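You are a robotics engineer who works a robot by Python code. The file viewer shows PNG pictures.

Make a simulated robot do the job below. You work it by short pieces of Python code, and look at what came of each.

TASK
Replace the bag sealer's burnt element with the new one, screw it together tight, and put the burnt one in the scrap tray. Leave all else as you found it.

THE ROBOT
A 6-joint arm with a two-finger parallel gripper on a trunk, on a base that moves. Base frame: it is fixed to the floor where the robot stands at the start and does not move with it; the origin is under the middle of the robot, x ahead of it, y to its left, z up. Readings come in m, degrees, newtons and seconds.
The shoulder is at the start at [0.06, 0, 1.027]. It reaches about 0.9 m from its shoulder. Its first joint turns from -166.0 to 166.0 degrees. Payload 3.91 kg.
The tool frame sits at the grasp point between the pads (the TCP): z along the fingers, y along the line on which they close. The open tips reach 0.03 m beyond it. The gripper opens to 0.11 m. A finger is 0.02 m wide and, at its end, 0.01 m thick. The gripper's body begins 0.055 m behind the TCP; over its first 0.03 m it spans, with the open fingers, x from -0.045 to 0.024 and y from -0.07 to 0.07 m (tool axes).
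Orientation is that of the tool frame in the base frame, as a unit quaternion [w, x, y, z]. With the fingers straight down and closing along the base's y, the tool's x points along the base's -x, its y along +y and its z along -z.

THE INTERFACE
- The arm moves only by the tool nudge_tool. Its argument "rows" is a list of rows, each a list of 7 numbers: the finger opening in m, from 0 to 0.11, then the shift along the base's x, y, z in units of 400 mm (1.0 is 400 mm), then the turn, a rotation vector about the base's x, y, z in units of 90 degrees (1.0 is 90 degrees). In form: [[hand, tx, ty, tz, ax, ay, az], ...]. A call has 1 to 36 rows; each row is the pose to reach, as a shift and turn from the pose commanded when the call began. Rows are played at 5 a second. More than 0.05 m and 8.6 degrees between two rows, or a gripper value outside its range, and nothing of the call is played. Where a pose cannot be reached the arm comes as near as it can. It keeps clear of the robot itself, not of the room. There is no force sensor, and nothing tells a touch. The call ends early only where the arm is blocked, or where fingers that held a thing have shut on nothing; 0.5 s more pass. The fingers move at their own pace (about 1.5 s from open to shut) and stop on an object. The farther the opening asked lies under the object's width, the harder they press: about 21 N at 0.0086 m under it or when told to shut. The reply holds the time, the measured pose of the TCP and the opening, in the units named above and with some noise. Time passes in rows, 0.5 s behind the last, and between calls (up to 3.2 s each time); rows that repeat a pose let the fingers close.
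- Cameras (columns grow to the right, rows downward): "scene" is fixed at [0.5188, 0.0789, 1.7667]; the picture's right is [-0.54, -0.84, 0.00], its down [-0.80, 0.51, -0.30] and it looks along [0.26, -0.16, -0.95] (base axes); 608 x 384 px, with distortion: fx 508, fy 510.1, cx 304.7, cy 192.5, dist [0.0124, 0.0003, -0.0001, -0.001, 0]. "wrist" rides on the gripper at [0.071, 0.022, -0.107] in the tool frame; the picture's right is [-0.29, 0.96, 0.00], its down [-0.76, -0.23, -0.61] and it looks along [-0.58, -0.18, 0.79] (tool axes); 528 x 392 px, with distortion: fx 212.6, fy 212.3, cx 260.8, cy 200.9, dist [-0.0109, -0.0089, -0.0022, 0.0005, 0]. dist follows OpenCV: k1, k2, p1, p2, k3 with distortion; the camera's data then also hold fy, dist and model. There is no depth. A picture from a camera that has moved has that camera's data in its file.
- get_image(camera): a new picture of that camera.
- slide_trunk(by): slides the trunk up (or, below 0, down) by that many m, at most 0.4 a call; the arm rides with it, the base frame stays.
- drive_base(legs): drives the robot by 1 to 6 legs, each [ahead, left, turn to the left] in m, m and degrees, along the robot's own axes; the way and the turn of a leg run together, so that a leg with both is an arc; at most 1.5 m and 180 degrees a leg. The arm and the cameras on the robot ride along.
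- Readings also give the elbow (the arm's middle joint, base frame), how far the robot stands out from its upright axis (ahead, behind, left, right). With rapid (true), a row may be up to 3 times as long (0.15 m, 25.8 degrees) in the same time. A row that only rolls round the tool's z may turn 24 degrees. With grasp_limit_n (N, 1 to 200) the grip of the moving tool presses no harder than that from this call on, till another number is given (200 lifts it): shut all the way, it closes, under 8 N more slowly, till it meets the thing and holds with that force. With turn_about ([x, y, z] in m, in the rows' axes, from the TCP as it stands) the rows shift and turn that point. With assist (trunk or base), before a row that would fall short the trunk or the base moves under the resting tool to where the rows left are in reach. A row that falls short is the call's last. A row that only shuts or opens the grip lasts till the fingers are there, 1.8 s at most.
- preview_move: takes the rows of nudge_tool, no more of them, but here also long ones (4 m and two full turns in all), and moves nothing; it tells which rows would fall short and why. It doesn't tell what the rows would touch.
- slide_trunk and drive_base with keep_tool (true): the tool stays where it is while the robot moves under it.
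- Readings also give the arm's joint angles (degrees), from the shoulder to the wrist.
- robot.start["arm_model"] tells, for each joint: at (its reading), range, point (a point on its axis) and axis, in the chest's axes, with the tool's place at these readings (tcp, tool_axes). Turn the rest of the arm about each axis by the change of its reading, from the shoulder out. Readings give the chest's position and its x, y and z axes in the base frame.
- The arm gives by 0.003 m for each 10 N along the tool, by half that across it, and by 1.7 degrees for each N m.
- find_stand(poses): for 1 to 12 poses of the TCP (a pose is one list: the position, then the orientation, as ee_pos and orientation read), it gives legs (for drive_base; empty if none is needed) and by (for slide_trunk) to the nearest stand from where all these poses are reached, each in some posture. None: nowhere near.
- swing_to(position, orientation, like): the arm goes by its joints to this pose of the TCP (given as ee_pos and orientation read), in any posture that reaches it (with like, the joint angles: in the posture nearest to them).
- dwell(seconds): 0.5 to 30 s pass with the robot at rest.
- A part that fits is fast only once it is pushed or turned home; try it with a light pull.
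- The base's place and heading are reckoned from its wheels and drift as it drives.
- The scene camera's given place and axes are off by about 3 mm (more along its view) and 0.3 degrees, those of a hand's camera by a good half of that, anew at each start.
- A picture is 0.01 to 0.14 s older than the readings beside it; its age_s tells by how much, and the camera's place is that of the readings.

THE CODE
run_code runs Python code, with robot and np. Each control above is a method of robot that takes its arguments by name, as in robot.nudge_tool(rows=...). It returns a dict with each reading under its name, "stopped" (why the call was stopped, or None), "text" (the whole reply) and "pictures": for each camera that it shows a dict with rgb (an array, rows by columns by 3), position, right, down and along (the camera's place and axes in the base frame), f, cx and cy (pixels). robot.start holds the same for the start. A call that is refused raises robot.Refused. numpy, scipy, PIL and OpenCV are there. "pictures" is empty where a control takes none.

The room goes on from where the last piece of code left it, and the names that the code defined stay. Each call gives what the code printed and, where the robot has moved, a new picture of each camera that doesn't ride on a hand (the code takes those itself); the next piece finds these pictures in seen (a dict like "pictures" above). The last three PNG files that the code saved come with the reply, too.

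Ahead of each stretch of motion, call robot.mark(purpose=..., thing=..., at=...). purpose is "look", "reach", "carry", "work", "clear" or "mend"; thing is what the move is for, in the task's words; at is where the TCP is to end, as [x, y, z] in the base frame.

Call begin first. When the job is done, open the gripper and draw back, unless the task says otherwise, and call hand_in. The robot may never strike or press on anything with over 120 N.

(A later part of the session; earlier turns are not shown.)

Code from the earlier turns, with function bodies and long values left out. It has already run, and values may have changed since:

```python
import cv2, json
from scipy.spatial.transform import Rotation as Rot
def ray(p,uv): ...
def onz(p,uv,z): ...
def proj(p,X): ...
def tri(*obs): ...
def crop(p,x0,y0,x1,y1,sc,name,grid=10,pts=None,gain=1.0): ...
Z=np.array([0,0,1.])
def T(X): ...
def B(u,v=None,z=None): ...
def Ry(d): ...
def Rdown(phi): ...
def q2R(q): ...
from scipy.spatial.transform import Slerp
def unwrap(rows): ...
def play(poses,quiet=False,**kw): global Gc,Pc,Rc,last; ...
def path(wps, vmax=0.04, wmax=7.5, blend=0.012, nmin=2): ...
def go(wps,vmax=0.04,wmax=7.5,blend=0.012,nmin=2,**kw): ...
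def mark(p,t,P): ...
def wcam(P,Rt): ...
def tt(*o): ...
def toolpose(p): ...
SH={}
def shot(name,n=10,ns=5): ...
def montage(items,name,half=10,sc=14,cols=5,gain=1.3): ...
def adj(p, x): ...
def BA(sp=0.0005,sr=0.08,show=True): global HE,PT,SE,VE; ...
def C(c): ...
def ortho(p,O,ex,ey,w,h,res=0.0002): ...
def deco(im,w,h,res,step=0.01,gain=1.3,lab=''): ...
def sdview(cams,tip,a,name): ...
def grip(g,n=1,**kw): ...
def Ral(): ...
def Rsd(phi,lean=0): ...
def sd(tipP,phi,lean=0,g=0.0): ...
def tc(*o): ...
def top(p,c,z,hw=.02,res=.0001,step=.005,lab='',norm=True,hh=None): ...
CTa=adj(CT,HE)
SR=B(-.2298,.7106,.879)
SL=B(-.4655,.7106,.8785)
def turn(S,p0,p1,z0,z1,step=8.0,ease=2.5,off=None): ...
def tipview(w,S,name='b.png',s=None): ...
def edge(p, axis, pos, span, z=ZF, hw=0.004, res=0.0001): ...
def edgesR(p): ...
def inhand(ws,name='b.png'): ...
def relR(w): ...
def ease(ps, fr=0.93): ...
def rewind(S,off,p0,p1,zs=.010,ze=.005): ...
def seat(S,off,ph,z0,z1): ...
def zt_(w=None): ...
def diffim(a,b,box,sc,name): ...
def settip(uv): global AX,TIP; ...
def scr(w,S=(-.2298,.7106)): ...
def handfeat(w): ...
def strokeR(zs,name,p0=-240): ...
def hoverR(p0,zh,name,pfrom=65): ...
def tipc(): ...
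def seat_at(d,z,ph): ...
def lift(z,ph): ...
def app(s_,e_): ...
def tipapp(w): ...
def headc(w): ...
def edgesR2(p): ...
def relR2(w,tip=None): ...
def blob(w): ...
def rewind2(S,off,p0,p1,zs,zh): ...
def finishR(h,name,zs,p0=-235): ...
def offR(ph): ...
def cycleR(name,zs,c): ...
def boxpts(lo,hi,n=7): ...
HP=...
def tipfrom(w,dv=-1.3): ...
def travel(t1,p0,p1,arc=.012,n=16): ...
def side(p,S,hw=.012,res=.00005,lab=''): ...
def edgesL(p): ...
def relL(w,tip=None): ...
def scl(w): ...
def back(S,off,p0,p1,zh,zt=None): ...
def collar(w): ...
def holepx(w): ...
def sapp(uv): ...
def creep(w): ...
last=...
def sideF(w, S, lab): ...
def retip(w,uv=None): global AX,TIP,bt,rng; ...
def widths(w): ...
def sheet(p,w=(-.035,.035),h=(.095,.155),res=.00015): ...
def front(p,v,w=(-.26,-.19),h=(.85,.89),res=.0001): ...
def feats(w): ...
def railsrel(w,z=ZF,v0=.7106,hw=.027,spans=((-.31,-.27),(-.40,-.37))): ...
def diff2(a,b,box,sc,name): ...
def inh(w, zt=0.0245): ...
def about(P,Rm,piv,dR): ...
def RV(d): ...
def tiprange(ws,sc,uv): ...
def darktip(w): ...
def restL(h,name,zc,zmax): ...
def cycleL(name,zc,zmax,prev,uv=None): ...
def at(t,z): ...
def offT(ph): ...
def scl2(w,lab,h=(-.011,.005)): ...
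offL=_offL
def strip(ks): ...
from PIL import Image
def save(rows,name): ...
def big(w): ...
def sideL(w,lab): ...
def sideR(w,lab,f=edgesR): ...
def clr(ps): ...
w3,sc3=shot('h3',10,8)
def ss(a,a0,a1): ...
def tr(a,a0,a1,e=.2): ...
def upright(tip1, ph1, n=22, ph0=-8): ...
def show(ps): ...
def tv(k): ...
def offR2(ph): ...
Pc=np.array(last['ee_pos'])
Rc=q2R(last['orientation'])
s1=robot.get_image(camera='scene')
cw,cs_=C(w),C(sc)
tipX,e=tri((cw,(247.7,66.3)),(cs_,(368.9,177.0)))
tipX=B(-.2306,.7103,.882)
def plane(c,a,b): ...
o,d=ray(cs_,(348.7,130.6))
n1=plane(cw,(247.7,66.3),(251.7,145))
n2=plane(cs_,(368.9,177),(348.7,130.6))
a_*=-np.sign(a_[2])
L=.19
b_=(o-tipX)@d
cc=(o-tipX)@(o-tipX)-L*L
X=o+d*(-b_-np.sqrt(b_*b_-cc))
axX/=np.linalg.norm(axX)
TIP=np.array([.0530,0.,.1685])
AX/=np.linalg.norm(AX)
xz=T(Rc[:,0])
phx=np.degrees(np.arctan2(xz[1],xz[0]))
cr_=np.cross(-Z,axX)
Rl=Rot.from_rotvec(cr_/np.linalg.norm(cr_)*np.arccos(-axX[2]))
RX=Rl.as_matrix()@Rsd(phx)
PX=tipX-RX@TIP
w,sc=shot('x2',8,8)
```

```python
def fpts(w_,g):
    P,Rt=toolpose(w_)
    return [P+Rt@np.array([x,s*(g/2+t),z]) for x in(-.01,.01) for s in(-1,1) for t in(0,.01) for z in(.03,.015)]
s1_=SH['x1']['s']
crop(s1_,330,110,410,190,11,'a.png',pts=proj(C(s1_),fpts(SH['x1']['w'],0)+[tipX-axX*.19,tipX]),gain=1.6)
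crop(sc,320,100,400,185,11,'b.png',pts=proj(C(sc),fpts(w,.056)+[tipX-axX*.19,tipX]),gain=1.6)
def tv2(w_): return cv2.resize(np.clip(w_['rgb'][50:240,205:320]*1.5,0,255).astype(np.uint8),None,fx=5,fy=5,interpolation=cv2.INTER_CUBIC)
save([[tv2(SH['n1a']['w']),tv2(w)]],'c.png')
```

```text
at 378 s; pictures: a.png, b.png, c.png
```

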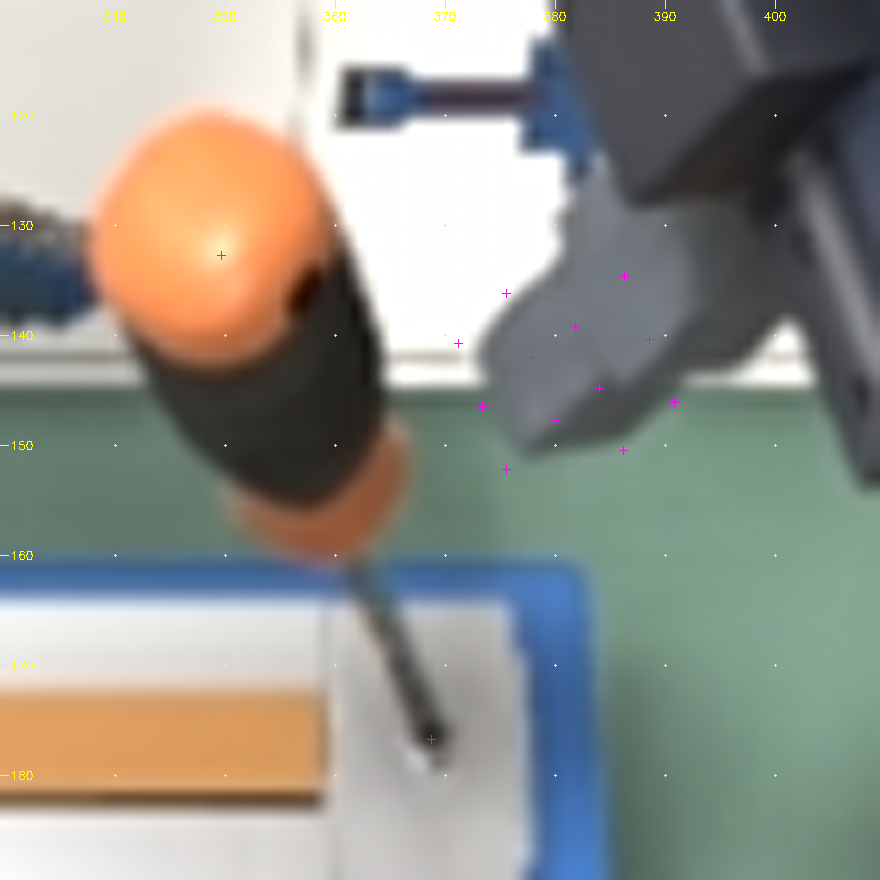

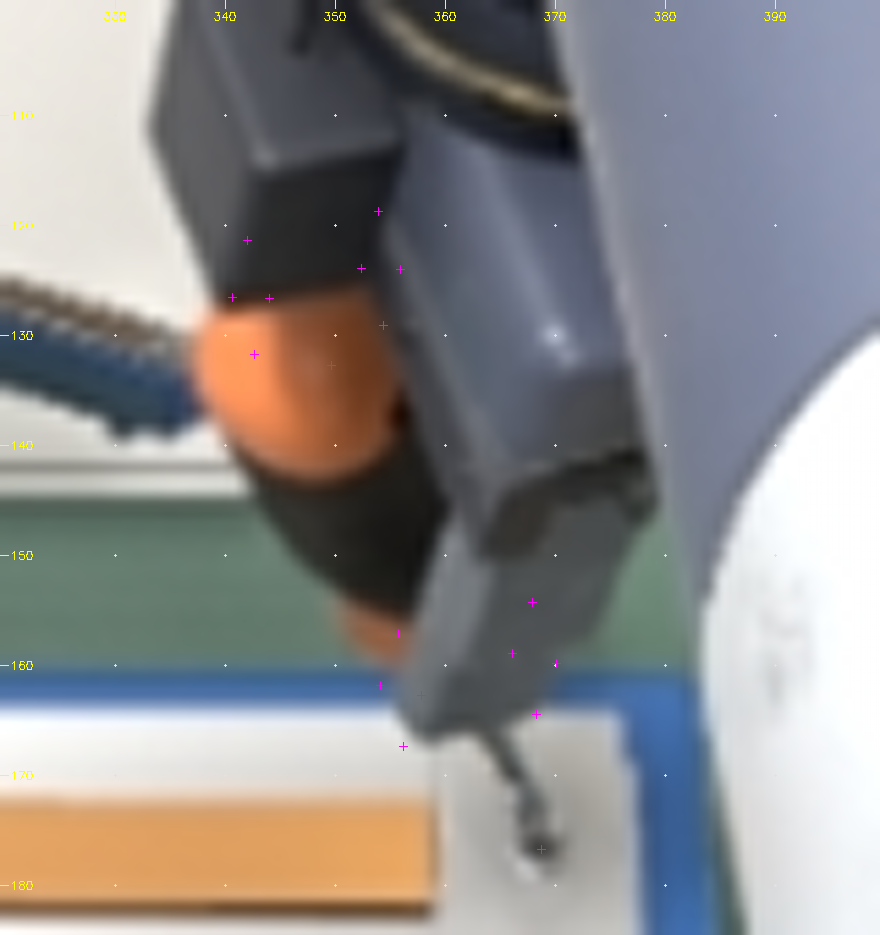

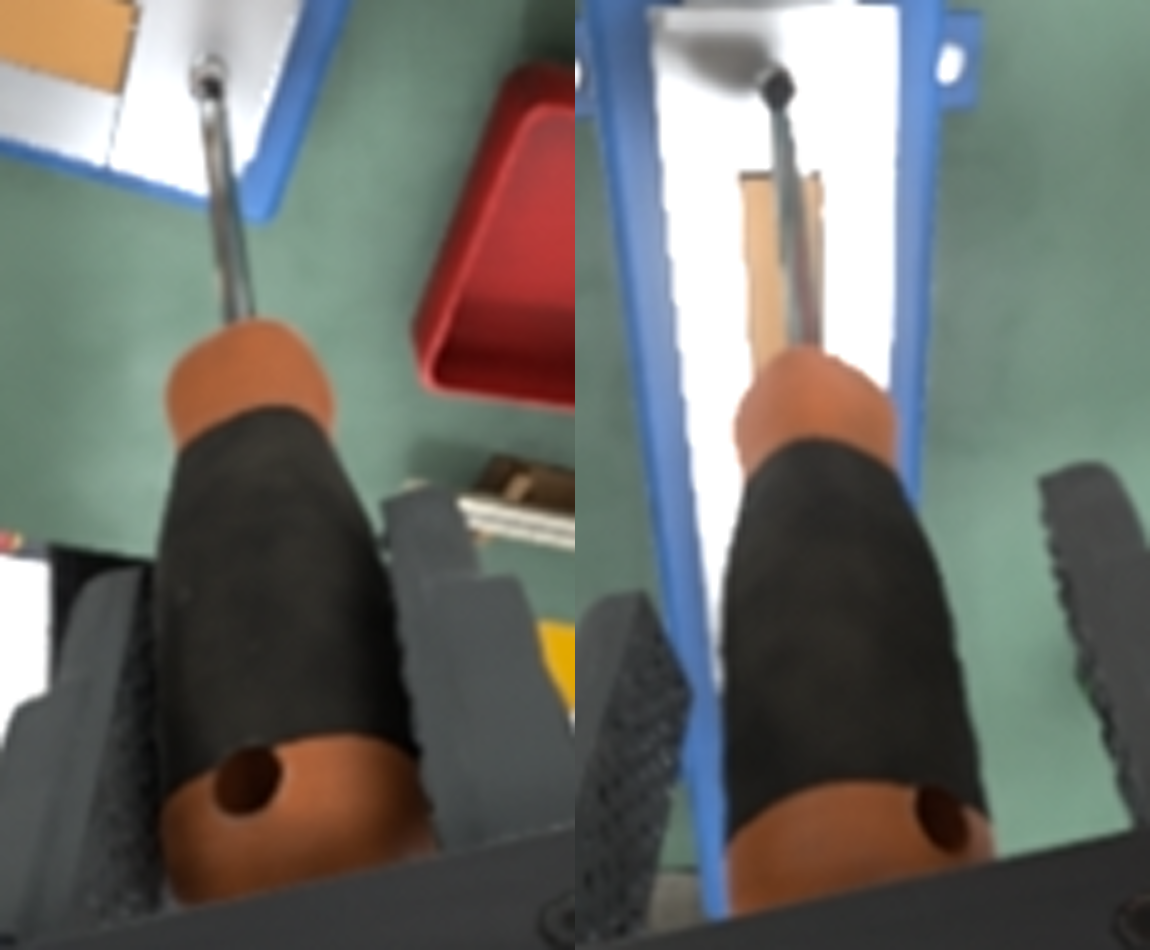

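```python
PX2=Pc+Rc@np.array([-.0053,-.0018,-.0005])
mark('mend','screwdriver',PX2)
play([(Pc+(PX2-Pc)*.7,Rc,.05),(PX2,Rc,.045)],quiet=True)
grip(0)
w,sc=shot('x3',10,8)
inhand([w3,w]);crop(w,230,50,270,85,16,'a.png',grid=5)
save([[tv2(SH['n1a']['w']),tv2(w)]],'c.png')
P_,R_=toolpose(w);print(R_.T@(tipX-P_));print(holepx(w))
```

```text
t 379.3 tcp [-0.2742  0.7157  1.0551] err mm [ 0.5 -1.6 -0. ] rot [ 0.06  0.37 -0.1 ] g 0.0334 q [26.5, 41.0, 0.0, 65.1, 5.4, 80.6, -101.9] chest 1.088 
x3 cam-tcp [-0.2745  0.7146  1.0568] err [ 0.15 -2.75  1.67] rot [ 0.17  0.42 -0.24]
[ 0.0602 -0.0003  0.1699]
[239.1896 216.0575]
at 379 s; pictures: scene, b.png, a.png, c.png
```

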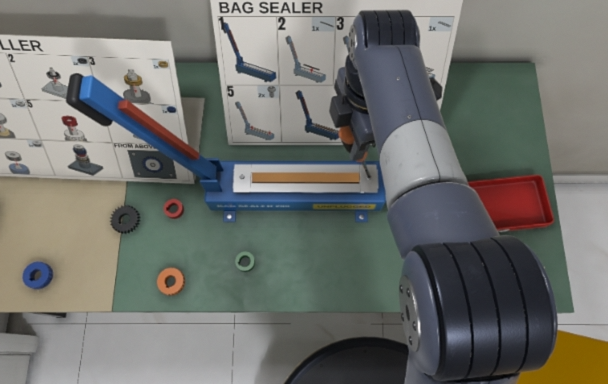

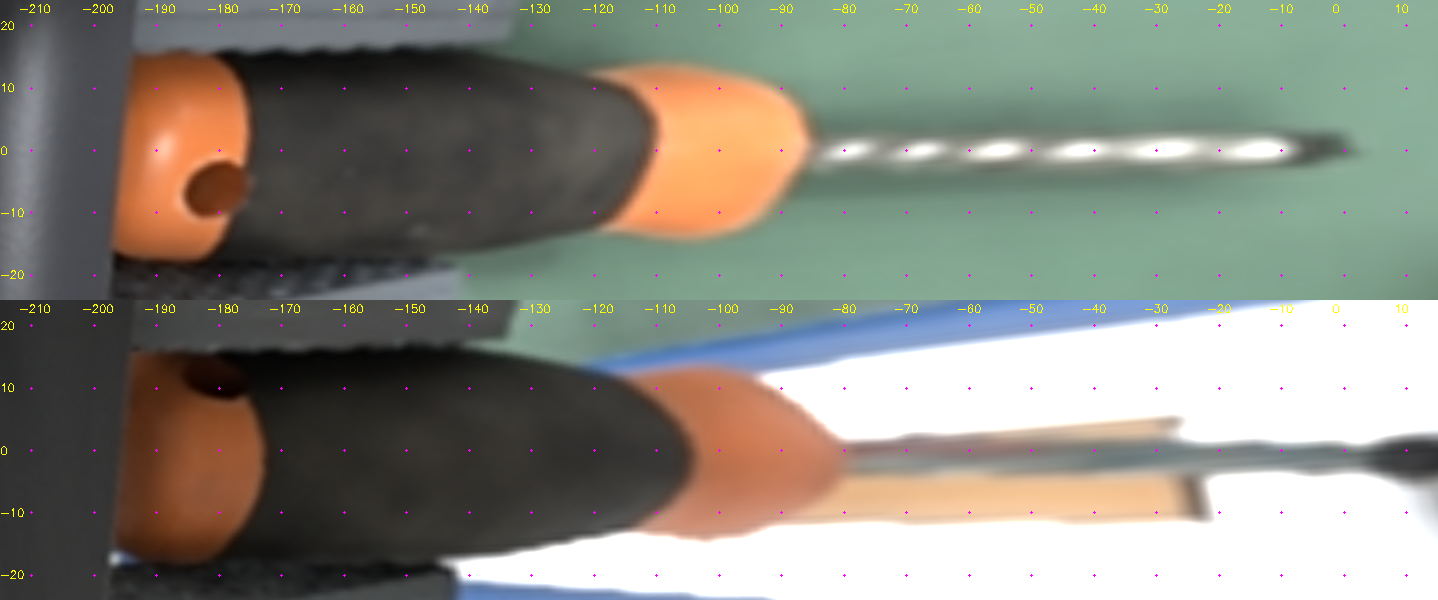

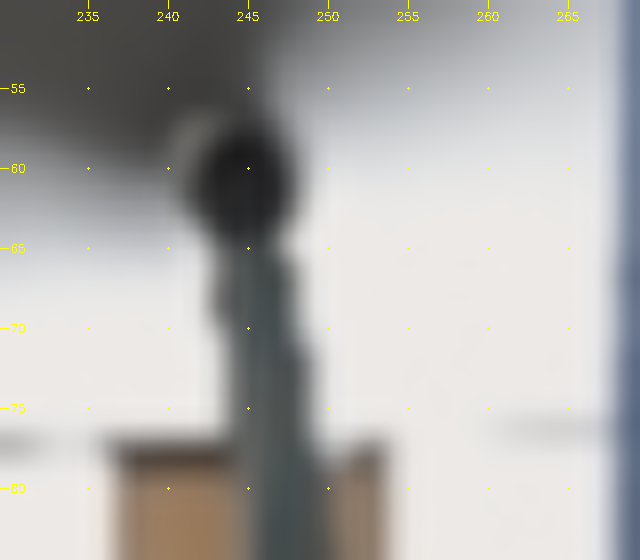

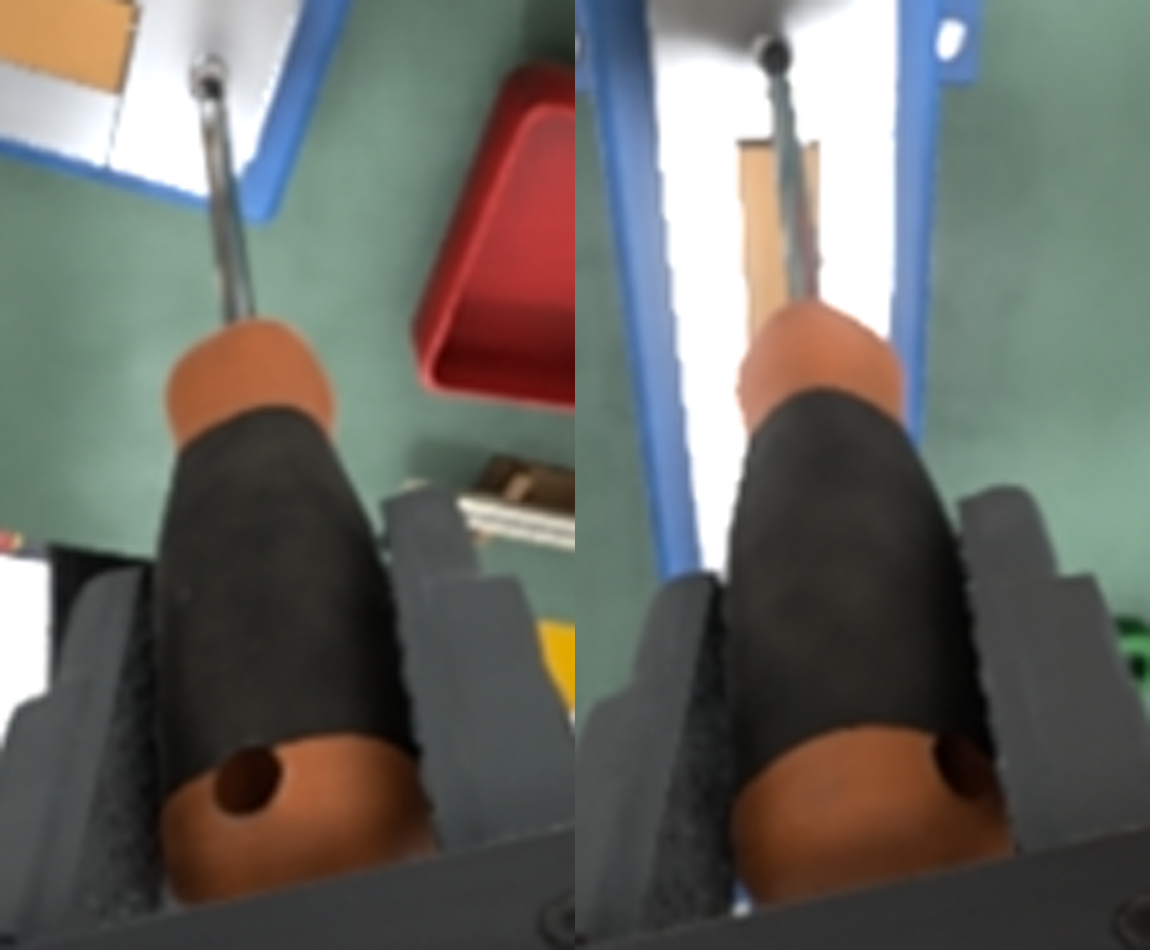

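```python
axX=B(.272,-.026,-.962);axX/=np.linalg.norm(axX)
AX=R_.T@axX;o,d=ray(CTa,(244.6,59.0));TIP=o+d*.2755;print(AX,TIP,T(tipc()))
t0=tipc();R0=Rc.copy()
ax=Rc@AX;cr_=np.cross(ax,-Z);Rup=Rot.from_rotvec(cr_/np.linalg.norm(cr_)*np.arccos(-ax[2])).as_matrix()@Rc
xz=T((Rup@Ral().T)[:,0]);ph=np.degrees(np.arctan2(xz[1],xz[0]));print(ph)
t1=SR+offR2(ph)+Z*.0005;print(T(t1))
ps=[]
for a in [.06,.2,.4,.6,.8,.94,1]:
    Rm=Slerp([0,1],Rot.from_matrix([R0,Rsd(ph)]))(a).as_matrix();ps.append((t0+(t1-t0)*a-Rm@TIP,Rm,0.))
mark('mend','right screw',ps[-1][0])
play(ps)
w4,sc=shot('x4',10,0);print(zt_(w4))
play([sd(t1-Z*.0008,ph+x) for x in (4,9,12)])
w5,sc=shot('x5',10,0);print(zt_(w5))
save([[tv2(w),tv2(w4),tv2(w5)]],'c.png')
```

```text
[0.3595 0.0095 0.9331] [0.0597 0.0003 0.1682] [-0.2296  0.7122  0.8825]
18.0937105190236
[-0.2314  0.71    0.8795]
 t 381.0 tcp [-0.2266  0.709   1.0604] err mm [-0.1 -1.2  2.5] rot [ 0.35 -0.08 -0.32] g 0.0335 q [37.7, 39.3, 0.0, 69.3, 19.9, 79.6, -118.0] chest 1.0881 
x4 cam-tcp [-0.2252  0.7089  1.0606] err [ 1.36 -1.29  2.72] rot [ 0.45 -0.07 -0.29]
[3.  3.2 4.1]
 t 381.9 tcp [-0.2267  0.7115  1.061 ] err mm [-0.   0.4  3.9] rot [ 0.3  -0.03 -1.4 ] g 0.033 q [37.0, 41.4, 0.0, 65.7, 18.0, 84.3, -126.9] chest 1.0881 
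x5 cam-tcp [-0.2255  0.7096  1.0599] err [ 1.1  -1.6   2.84] rot [ 0.27 -0.08 -1.21]
[3.6 2.5 4.6]
at 382 s; pictures: scene, c.png
```

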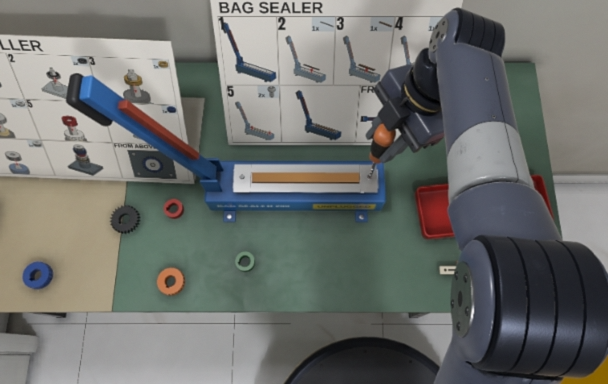

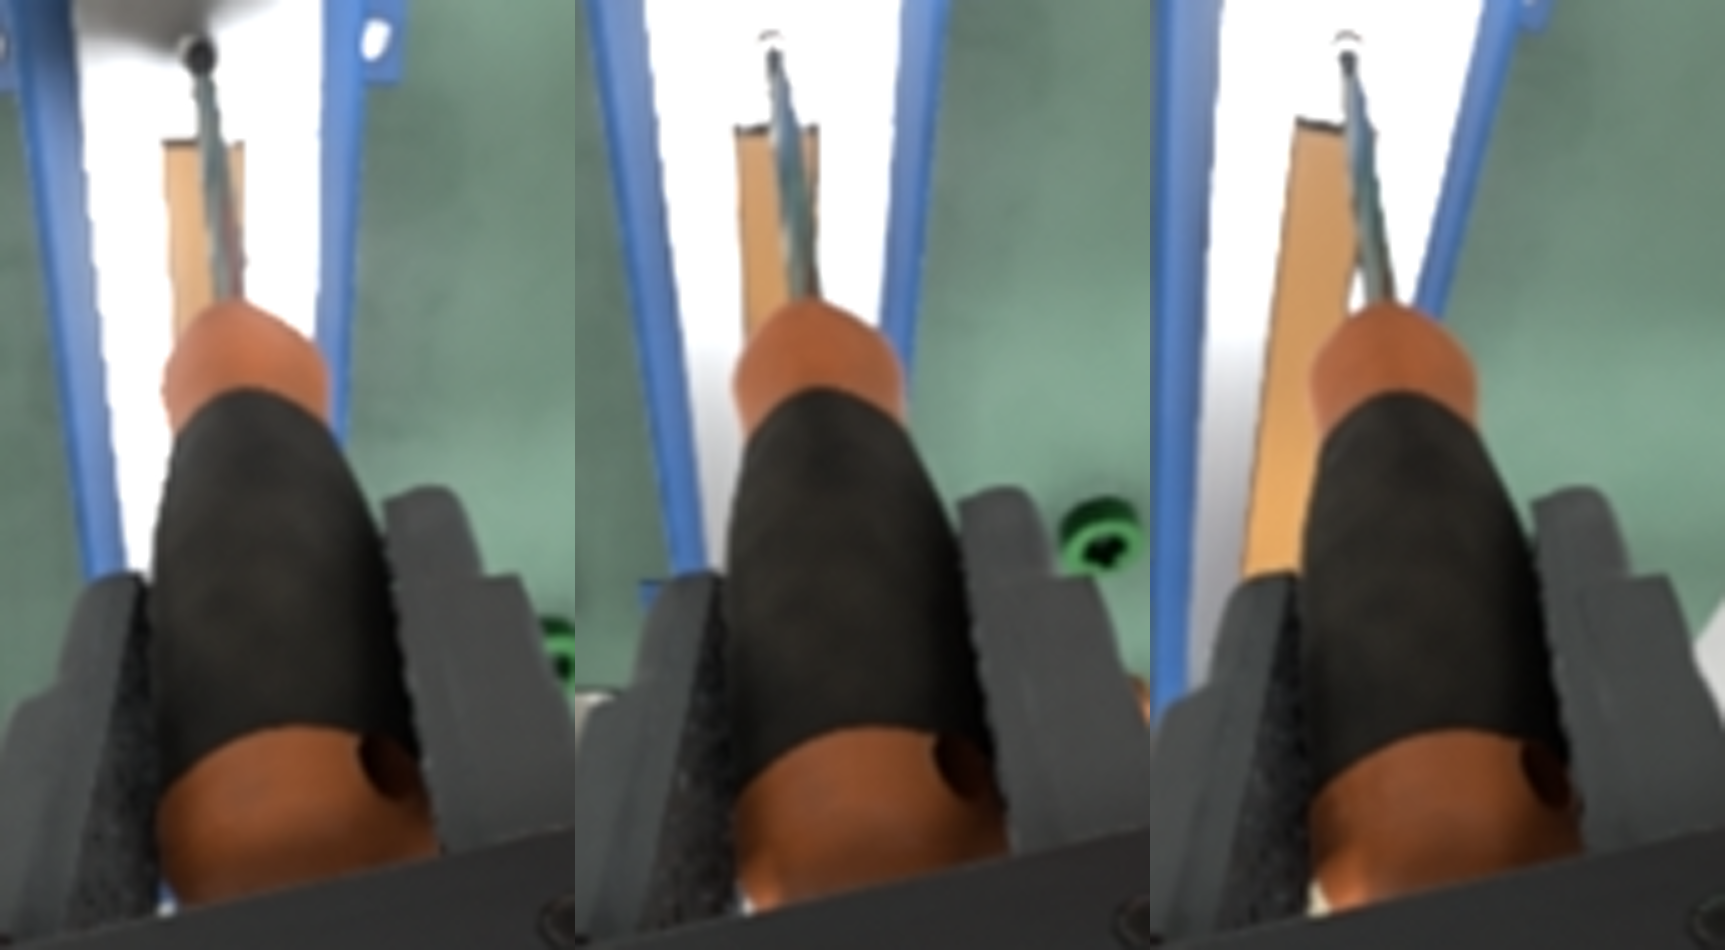

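```python
ph=ph+11
t0=tipc()
up=[sd(np.r_[t0[:2],.879+z],ph) for z in (.003,.008,.015)]
_P,_R=Pc,Rc;Pc,Rc=up[-1][0],up[-1][1]
ps=up+travel(SL+offL(-105)+Z*.012,ph,-105,arc=.008,n=14)
Pc,Rc=_P,_R
print(clr(ps))
mark('mend','left screw',ps[-1][0])
play(ps,rapid=True)
w,sc=shot('o1h',10,10)
print(darktip(w));uv=darktip(w)+np.array([-.25,-2.4]);o,d=ray(CTa,uv);print(o+d*.2755)
relL(w);relL(w,o+d*.2755)
tipview(w,SL,'b.png',sc)
save([[tv(k) for k in ['m5h','m5a','m7h','m7a']],[tv('o1h')]],'a.png')
for k in ['m5h','m5a','m7h','m7a']: print(k,T(SH[k]['Pc']))
```

```text
0.0201
 t 385.7 tcp [-0.4689  0.7046  1.0685] err mm [ 0.5 -2.6 -0.4] rot [ 0.1  -0.21 -0.16] g 0.0328 q [-1.9, 37.8, 0.0, 70.1, -19.1, 59.8, 57.5] chest 1.0866 
o1h cam-tcp [-0.4684  0.7038  1.0683] err [ 0.97 -3.42 -0.58] rot [ 0.24 -0.11 -0.12]
[244.072   62.5793]
[ 0.059  -0.0009  0.1681]
  edges [-0.4813 -0.4811  0.6832  0.7375] tip-screw [-0.4 -1.8 11.4]
  edges [-0.4813 -0.4811  0.6832  0.7375] tip-screw [ 0.9 -1.4 11.9]
tip-screw mm [ 0.02 -1.88 11.45]
m5h [-0.4696  0.7034  1.0673]
m5a [-0.4688  0.7043  1.0563]
m7h [-0.4694  0.7038  1.0682]
m7a [-0.4683  0.7039  1.0577]
at 386 s; pictures: scene, b.png, c.png, a.png
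```

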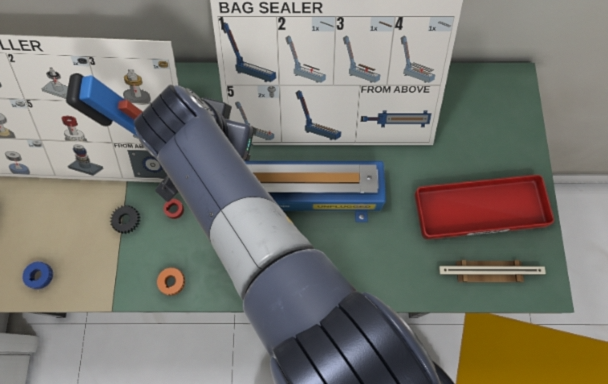

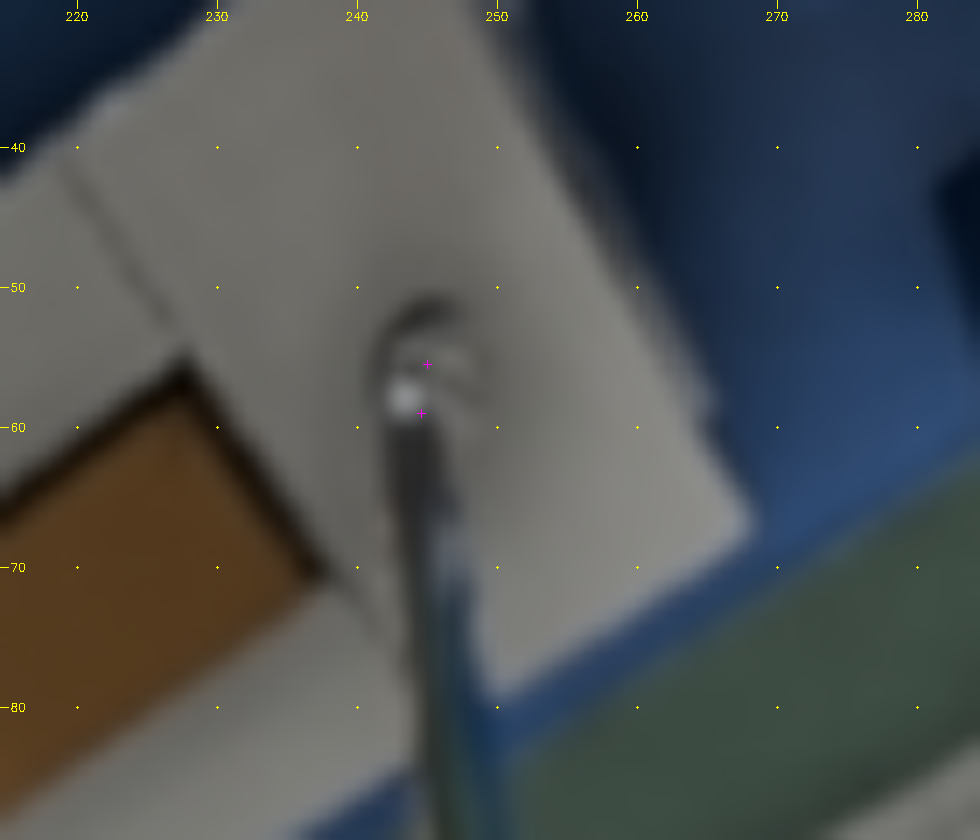

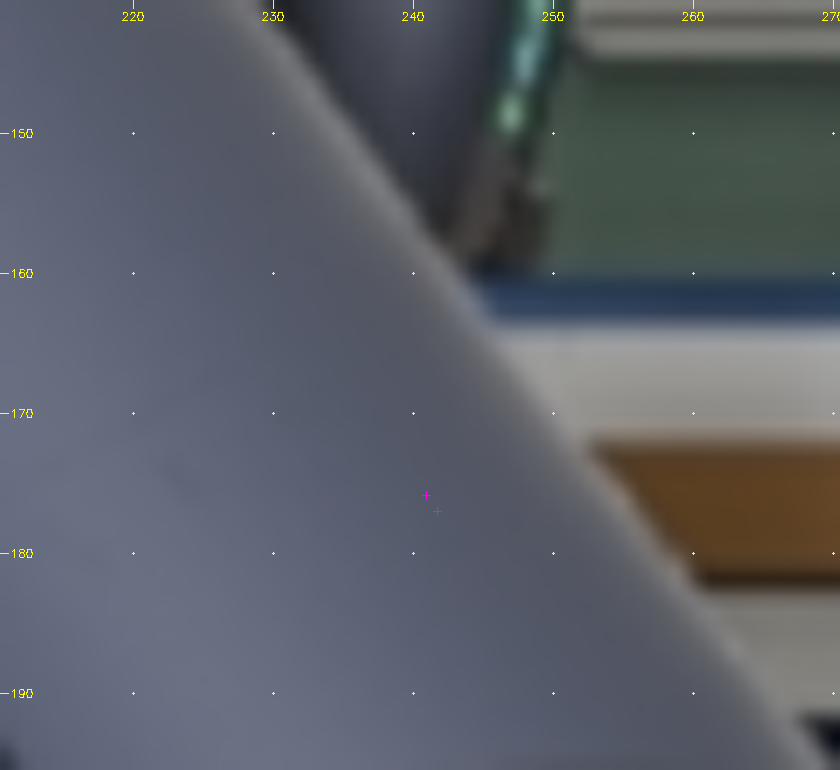

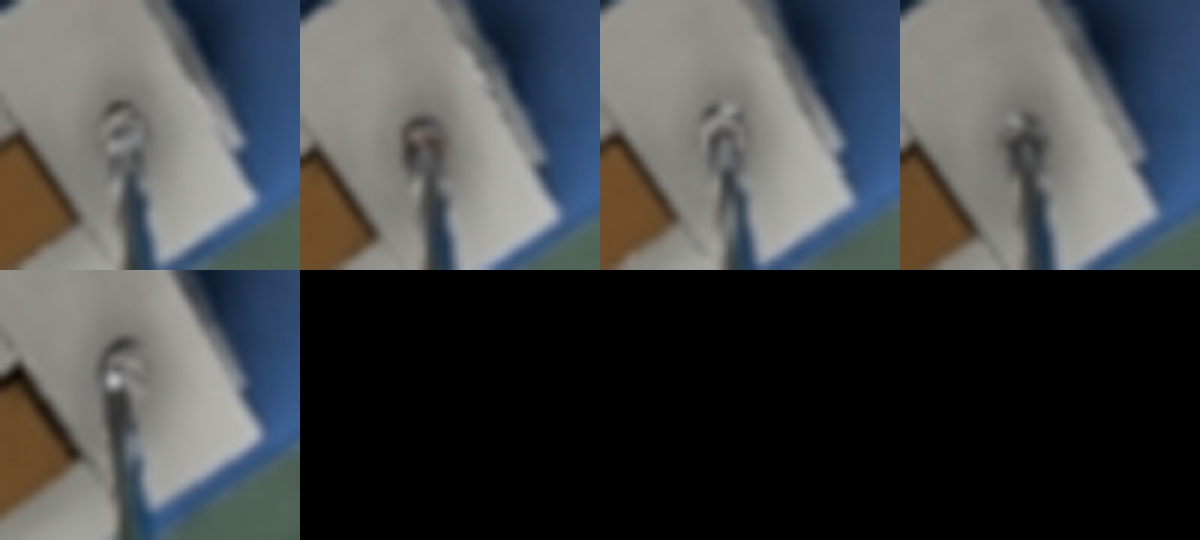

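```python
cw=C(w)
o,d=ray(CTa,(243.8,59.3));TIP=o+d*.2755
hw_=T(onz(cw,(245.3,57.0),.883));P_,R_=toolpose(w);tw=T(P_+R_@TIP);print(hw_,tw,(tw-hw_)*1000);e=relL(w)
dd=-((tw-hw_)[:2]+(e[:2]-np.array([-.0003,.0003])))/2;print(dd)
assert np.linalg.norm(dd)<.0035
seat_at(B(dd[0],dd[1],0),-.0005,-105)
a,_=shot('o1a',8,0);print(zt_(a));relL(a);print(T(tipc()-SL-offL(-105)))
save([[tv(k) for k in ['m5a','m7a','o1h','o1a']]],'a.png')
```

```text
[-0.4658  0.7102  0.883 ] [-0.4646  0.7085  0.89  ] [ 1.2248 -1.7879  7.0268]
  edges [-0.4813 -0.4811  0.6832  0.7375] tip-screw [ 0.5 -2.  11.5]
[-0.001  0.002]
o1a cam-tcp [-0.4697  0.7068  1.0607] err [ 0.69 -2.4   3.91] rot [ 0.21 -0.18 -0.02]
[2.7 3.4 4.3]
  edges [-0.481  -0.4809  0.6841  0.7385] tip-screw [-0.8  0.   3.9]
[-0.0001  0.0018  0.    ]
at 387 s; pictures: scene, a.png
```

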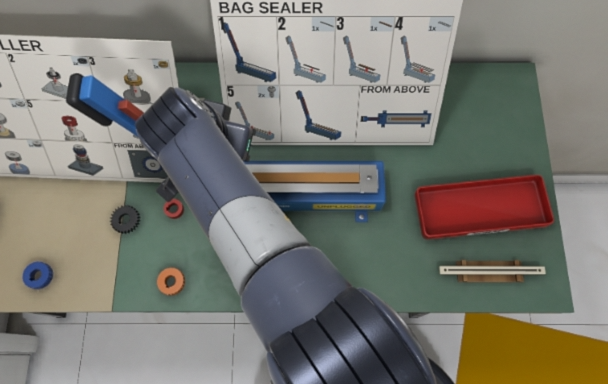

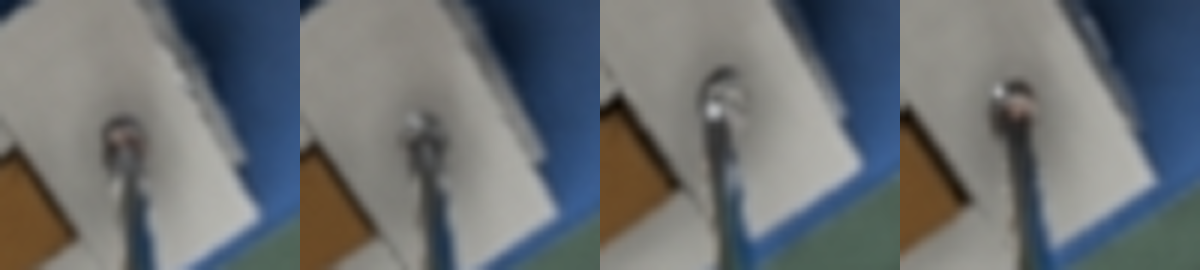

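```python
def lag(n=3):
    v=[Rot.from_matrix(q2R(last['orientation'])@Rc.T).as_rotvec(degrees=True)[2]]
    for i in range(n):
        P_,R_=toolpose(robot.get_image(camera='wrist')['pictures']['wrist']);v.append(Rot.from_matrix(R_@Rc.T).as_rotvec(degrees=True)[2])
    return float(np.mean(v))
def offL2(ph): return offL(ph)+B(0,np.interp(ph,[-105,-35,30],[.0016,.0008,.0003]),0)
def feel(S,off,p0,p1,z,inc=30,lim=.8):
    ph=p0;sg=np.sign(p1-p0)
    while abs(p1-ph)>1:
        q=ph+sg*min(inc,abs(p1-ph));n=max(2,int(np.ceil(abs(q-ph)/8.4)))
        play([sd(S+Z*z+off(x),x) for x in np.linspace(ph,q,n+1)[1:]],quiet=True);ph=q
        l=lag();print('ph',ph,'lag',round(l,2),'z',zt_(),'g',last['gripper_width'])
        if -sg*l>lim: return ph,True
    return ph,False
mark('mend','left screw',sd(SL,100)[0])
ph,hit=feel(SL,offL2,-105,100,-.0007,inc=33)
b,sc=shot('o1b',8,0)
save([[tv2(a),tv2(b)]],'c.png')
```

```text
ph -72 lag -0.42 z [4.4 2.9] g 0.0328
ph -39 lag -1.27 z [2.  2.9] g 0.0295
o1b cam-tcp [-0.4643  0.705   1.0602] err [ 0.34 -2.02  4.11] rot [ 0.35  0.16 -1.26]
at 389 s; pictures: scene, c.png
```

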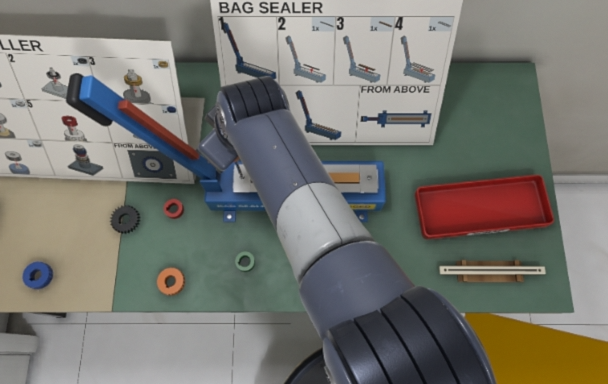

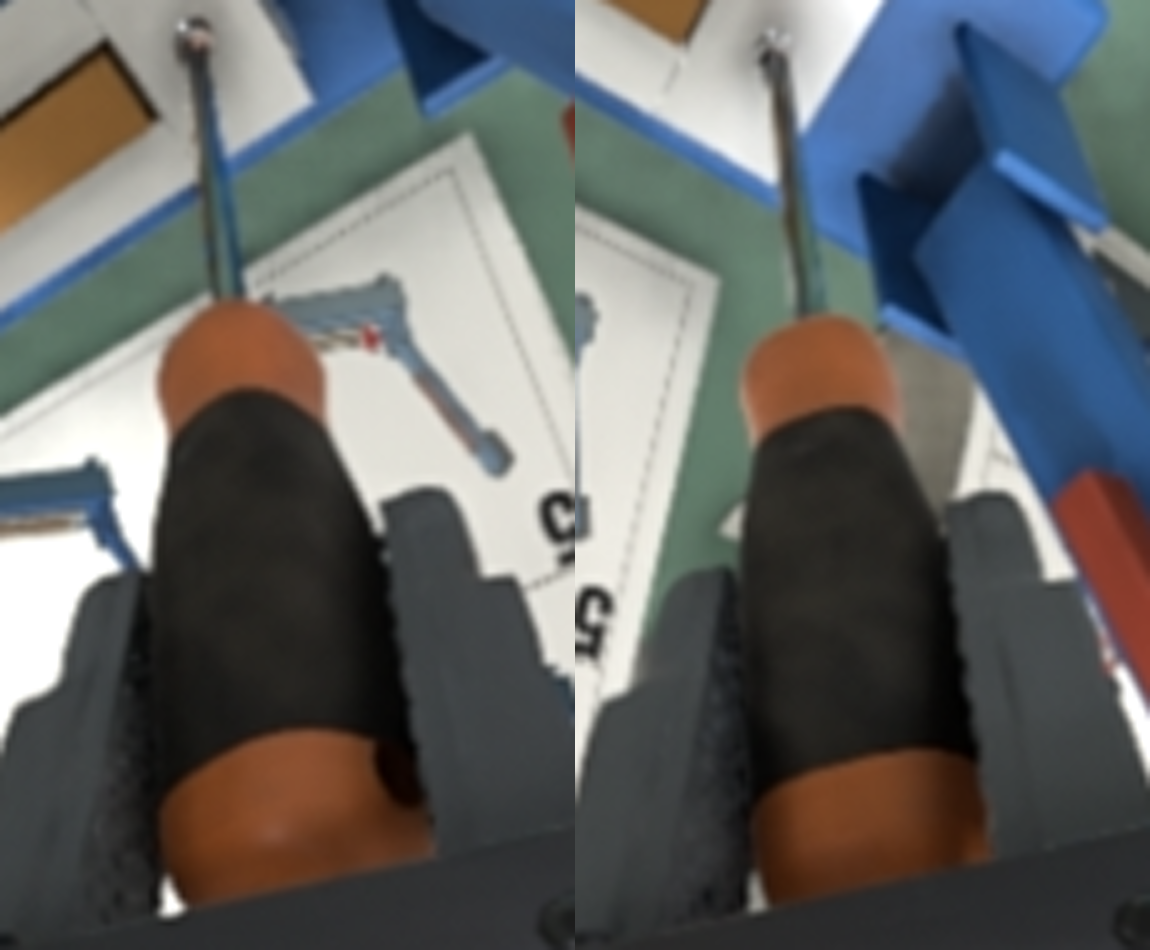

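```python
for k in SH:
    e=SH[k]
    if T(e['Pc'])[2]>1.0 and (k[-1] in 'b' or k.isdigit()):
        P_,R_=toolpose(e['w']);l=Rot.from_matrix(R_@e['Rc'].T).as_rotvec(degrees=True)[2]
        print(k,'lag',round(l,2),'hole',holepx(e['w']).round(1),'g',e['r']['gripper_width'],'z',round(P_[2],4))
save([[tv2(SH[k]['w'])[::2,::2] for k in ['r7b','r8a','r8b','r8c']],[tv2(SH[k]['w'])[::2,::2] for k in ['l11b','m6b','m7b','m7c']]],'c.png')
```

```text
7 lag 0.0 hole [252.9 203.3] g 0.033 z 1.0827
8 lag -0.26 hole [252.8 203.2] g 0.033 z 1.0639
9 lag -0.04 hole [252.7 203.2] g 0.0334 z 1.0574
10 lag 0.4 hole [252.7 202.9] g 0.0334 z 1.0576
11 lag 0.05 hole [252.8 202.6] g 0.0334 z 1.0562
11b lag 0.05 hole [252.8 202.6] g 0.0334 z 1.0562
12 lag -0.2 hole [252.8 202.6] g 0.0334 z 1.0694
13 lag 0.35 hole [252.6 202.1] g 0.0334 z 1.0591
14 lag -0.02 hole [252.7 201.6] g 0.0334 z 1.0577
15 lag -0.01 hole [252.7 201.5] g 0.0334 z 1.069
16 lag 0.07 hole [252.4 201. ] g 0.0334 z 1.0586
17 lag -0.04 hole [252.6 200.7] g 0.0331 z 1.0595
18 lag -0.22 hole [252.6 200.7] g 0.0331 z 1.0719
r4b lag 0.04 hole [252.3 199.3] g 0.0331 z 1.06
r5b lag -0.11 hole [252.2 198.6] g 0.0331 z 1.0637
r6b lag 0.07 hole [252.1 197.2] g 0.0331 z 1.0627
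r7b lag 0.26 hole [251.9 196. ] g 0.0331 z 1.063
r8b lag -0.19 hole [251.7 194.9] g 0.033 z 1.0623
l1b lag -0.14 hole [251.5 193.5] g 0.033 z 1.0603
l2b lag -0.12 hole [251.3 192.6] g 0.0327 z 1.0598
l3b lag 0.06 hole [251.1 191.8] g 0.0326 z 1.0612
l4b lag -0.24 hole [250.9 190.9] g 0.0326 z 1.0615
l5b lag -0.08 hole [250.7 189.9] g 0.0328 z 1.0619
l6b lag 0.1 hole [250.6 189. ] g 0.0328 z 1.061
l7b lag -0.17 hole [250.4 187.9] g 0.0322 z 1.0623
l8b lag -0.07 hole [250.3 186.6] g 0.0322 z 1.063
l9b lag -0.25 hole [250.2 185.6] g 0.0322 z 1.0634
l10b lag -0.19 hole [250.  184.6] g 0.0322 z 1.0636
l11b lag 0.07 hole [249.8 183.7] g 0.0322 z 1.0642
m1b lag -0.19 hole [263.8 204.3] g 0.033 z 1.0581
m2b lag 0.0 hole [263.5 202.9] g 0.033 z 1.0585
m3b lag 0.05 hole [263.2 202.5] g 0.033 z 1.0568
m4b lag 0.02 hole [262.9 201.9] g 0.033 z 1.0599
m5b lag -0.23 hole [262.7 201.1] g 0.033 z 1.0599
m6b lag 0.14 hole [262.2 200.3] g 0.0329 z 1.0598
m7b lag -0.96 hole [270.5 213.4] g 0.0327 z 1.0604
o1b lag -1.26 hole [243.2 216.4] g 0.0295 z 1.0602
at 389 s; pictures: c.png
```

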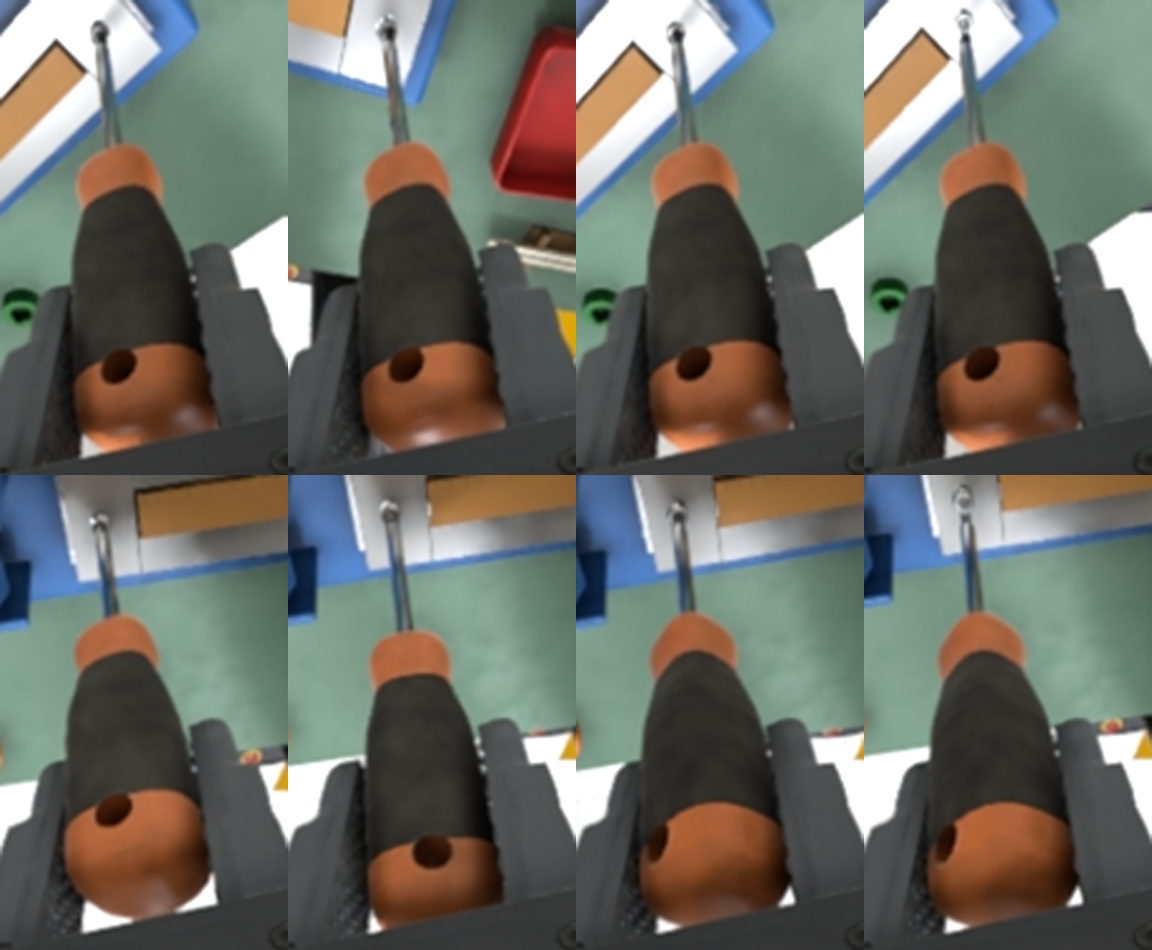

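```python
o,d=ray(CTa,(244.3,60.3));TIP=o+d*.2757;AX=np.array([.362,.003,.932]);AX/=np.linalg.norm(AX)
Rp=Rdown(-1.7)@Ry(66.8);Pp=B(-.3095,.5485,.8197)
def laydown(n=17):
    P0,R0=Pc.copy(),Rc.copy();out=[(P0+Z*z,R0,0.) for z in (.004,.011)]
    S=Slerp([0,1],Rot.from_matrix([R0,Rp]))
    for i in range(1,n+1):
        a=i/n
        P=P0+(Pp-P0)*np.array([1,1,0])*ss(a,.02,.62)+Z*(.011+.016*np.sin(min(a/.2,1)*np.pi/2))+Z*((Pp-P0)[2]-.027)*ss(a,.28,1.)
        out.append((P,S(tr(a,.15,.8,.3)).as_matrix(),0.))
    return out
ps=laydown(18);show(ps)
print(min((P+HP@Rm.T)[:,2].min() for P,Rm,g in ps))
```

```text
[-0.4646  0.707   1.0601] tip [-0.4677  0.7123  0.882 ] d 0.004 0.0
[-0.4646  0.707   1.0671] tip [-0.4677  0.7123  0.889 ] d 0.007 0.0
[-0.463   0.7054  1.0739] tip [-0.4661  0.7107  0.8958] d 0.007 0.0
[-0.455   0.6972  1.0794] tip [-0.4581  0.7024  0.9013] d 0.013 0.0
[-0.4413  0.6832  1.0826] tip [-0.444   0.6883  0.9045] d 0.02 0.1
[-0.4236  0.6651  1.0831] tip [-0.4192  0.6675  0.905 ] d 0.025 2.6
[-0.4033  0.6444  1.0831] tip [-0.3827  0.641   0.9061] d 0.029 5.9
[-0.3819  0.6225  1.079 ] tip [-0.3361  0.6114  0.9071] d 0.031 9.1
[-0.3608  0.6009  1.0669] tip [-0.2847  0.5826  0.9068] d 0.032 11.4
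[-0.3416  0.5813  1.0482] tip [-0.2372  0.5584  0.9056] d 0.033 11.5
[-0.3256  0.565   1.0244] tip [-0.1963  0.5406  0.9042] d 0.033 11.5
[-0.3145  0.5536  0.9969] tip [-0.1646  0.5307  0.9032] d 0.032 11.5
[-0.3096  0.5486  0.9672] tip [-0.1444  0.5303  0.903 ] d 0.03 11.4
[-0.3095  0.5485  0.9368] tip [-0.1359  0.536   0.8983] d 0.03 9.5
[-0.3095  0.5485  0.9071] tip [-0.1327  0.5409  0.8858] d 0.03 6.2
[-0.3095  0.5485  0.8795] tip [-0.1318  0.5434  0.8664] d 0.028 2.9
[-0.3095  0.5485  0.8555] tip [-0.1318  0.5436  0.8432] d 0.024 0.3
[-0.3095  0.5485  0.8366] tip [-0.1318  0.5436  0.8242] d 0.019 0.0
[-0.3095  0.5485  0.8242] tip [-0.1318  0.5436  0.8118] d 0.012 0.0
[-0.3095  0.5485  0.8197] tip [-0.1318  0.5436  0.8074] d 0.004 0.0
lever 0.034
0.7968521186412085
at 389 s; pictures: none, as the robot has not moved
```

```python
Pp=B(-.3095,.5485,.8200);ps=laydown(18)
mark('carry','screwdriver',Pp)
play(ps,rapid=True)
w,sc=shot('p4',6,0)
grip(.039)
w2,sc=shot('p5',8,8)
save([[big(w),big(w2)],[side(C(SH[k]['w']),SR,hw=.012,res=.00012,lab=k) for k in ['p2','p3','p5']]],'w.png')
print(edgesL(C(sc)),edgesR(C(sc)))
diffim(SH['h1']['s'],sc,(225,155,390,200),7,'d.png')
```

```text
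t 393.4 tcp [-0.3097  0.5448  0.8244] err mm [-0.2 -3.7  4.4] rot [ 0.39 -0.12  0.23] g 0.0294 q [-8.8, 72.7, 0.0, 83.0, -42.8, 84.2, -17.3] chest 1.0868 
p4 cam-tcp [-0.3107  0.5463  0.8251] err [-1.15 -2.16  5.13] rot [ 0.36 -0.22  0.26]
 t 394.0 tcp [-0.3103  0.546   0.822 ] err mm [-0.8 -2.5  2. ] rot [0.31 0.11 0.1 ] g 0.0394 q [-8.8, 72.8, 0.0, 83.1, -42.7, 83.8, -17.2] chest 1.0865 
p5 cam-tcp [-0.3103  0.5457  0.8226] err [-0.78 -2.84  2.6 ] rot [0.38 0.13 0.22]
[-0.4814 -0.4815  0.6831  0.7377] [-0.2148 -0.2154  0.6823  0.7373]
at 394 s; pictures: scene, w.png, d.png
```

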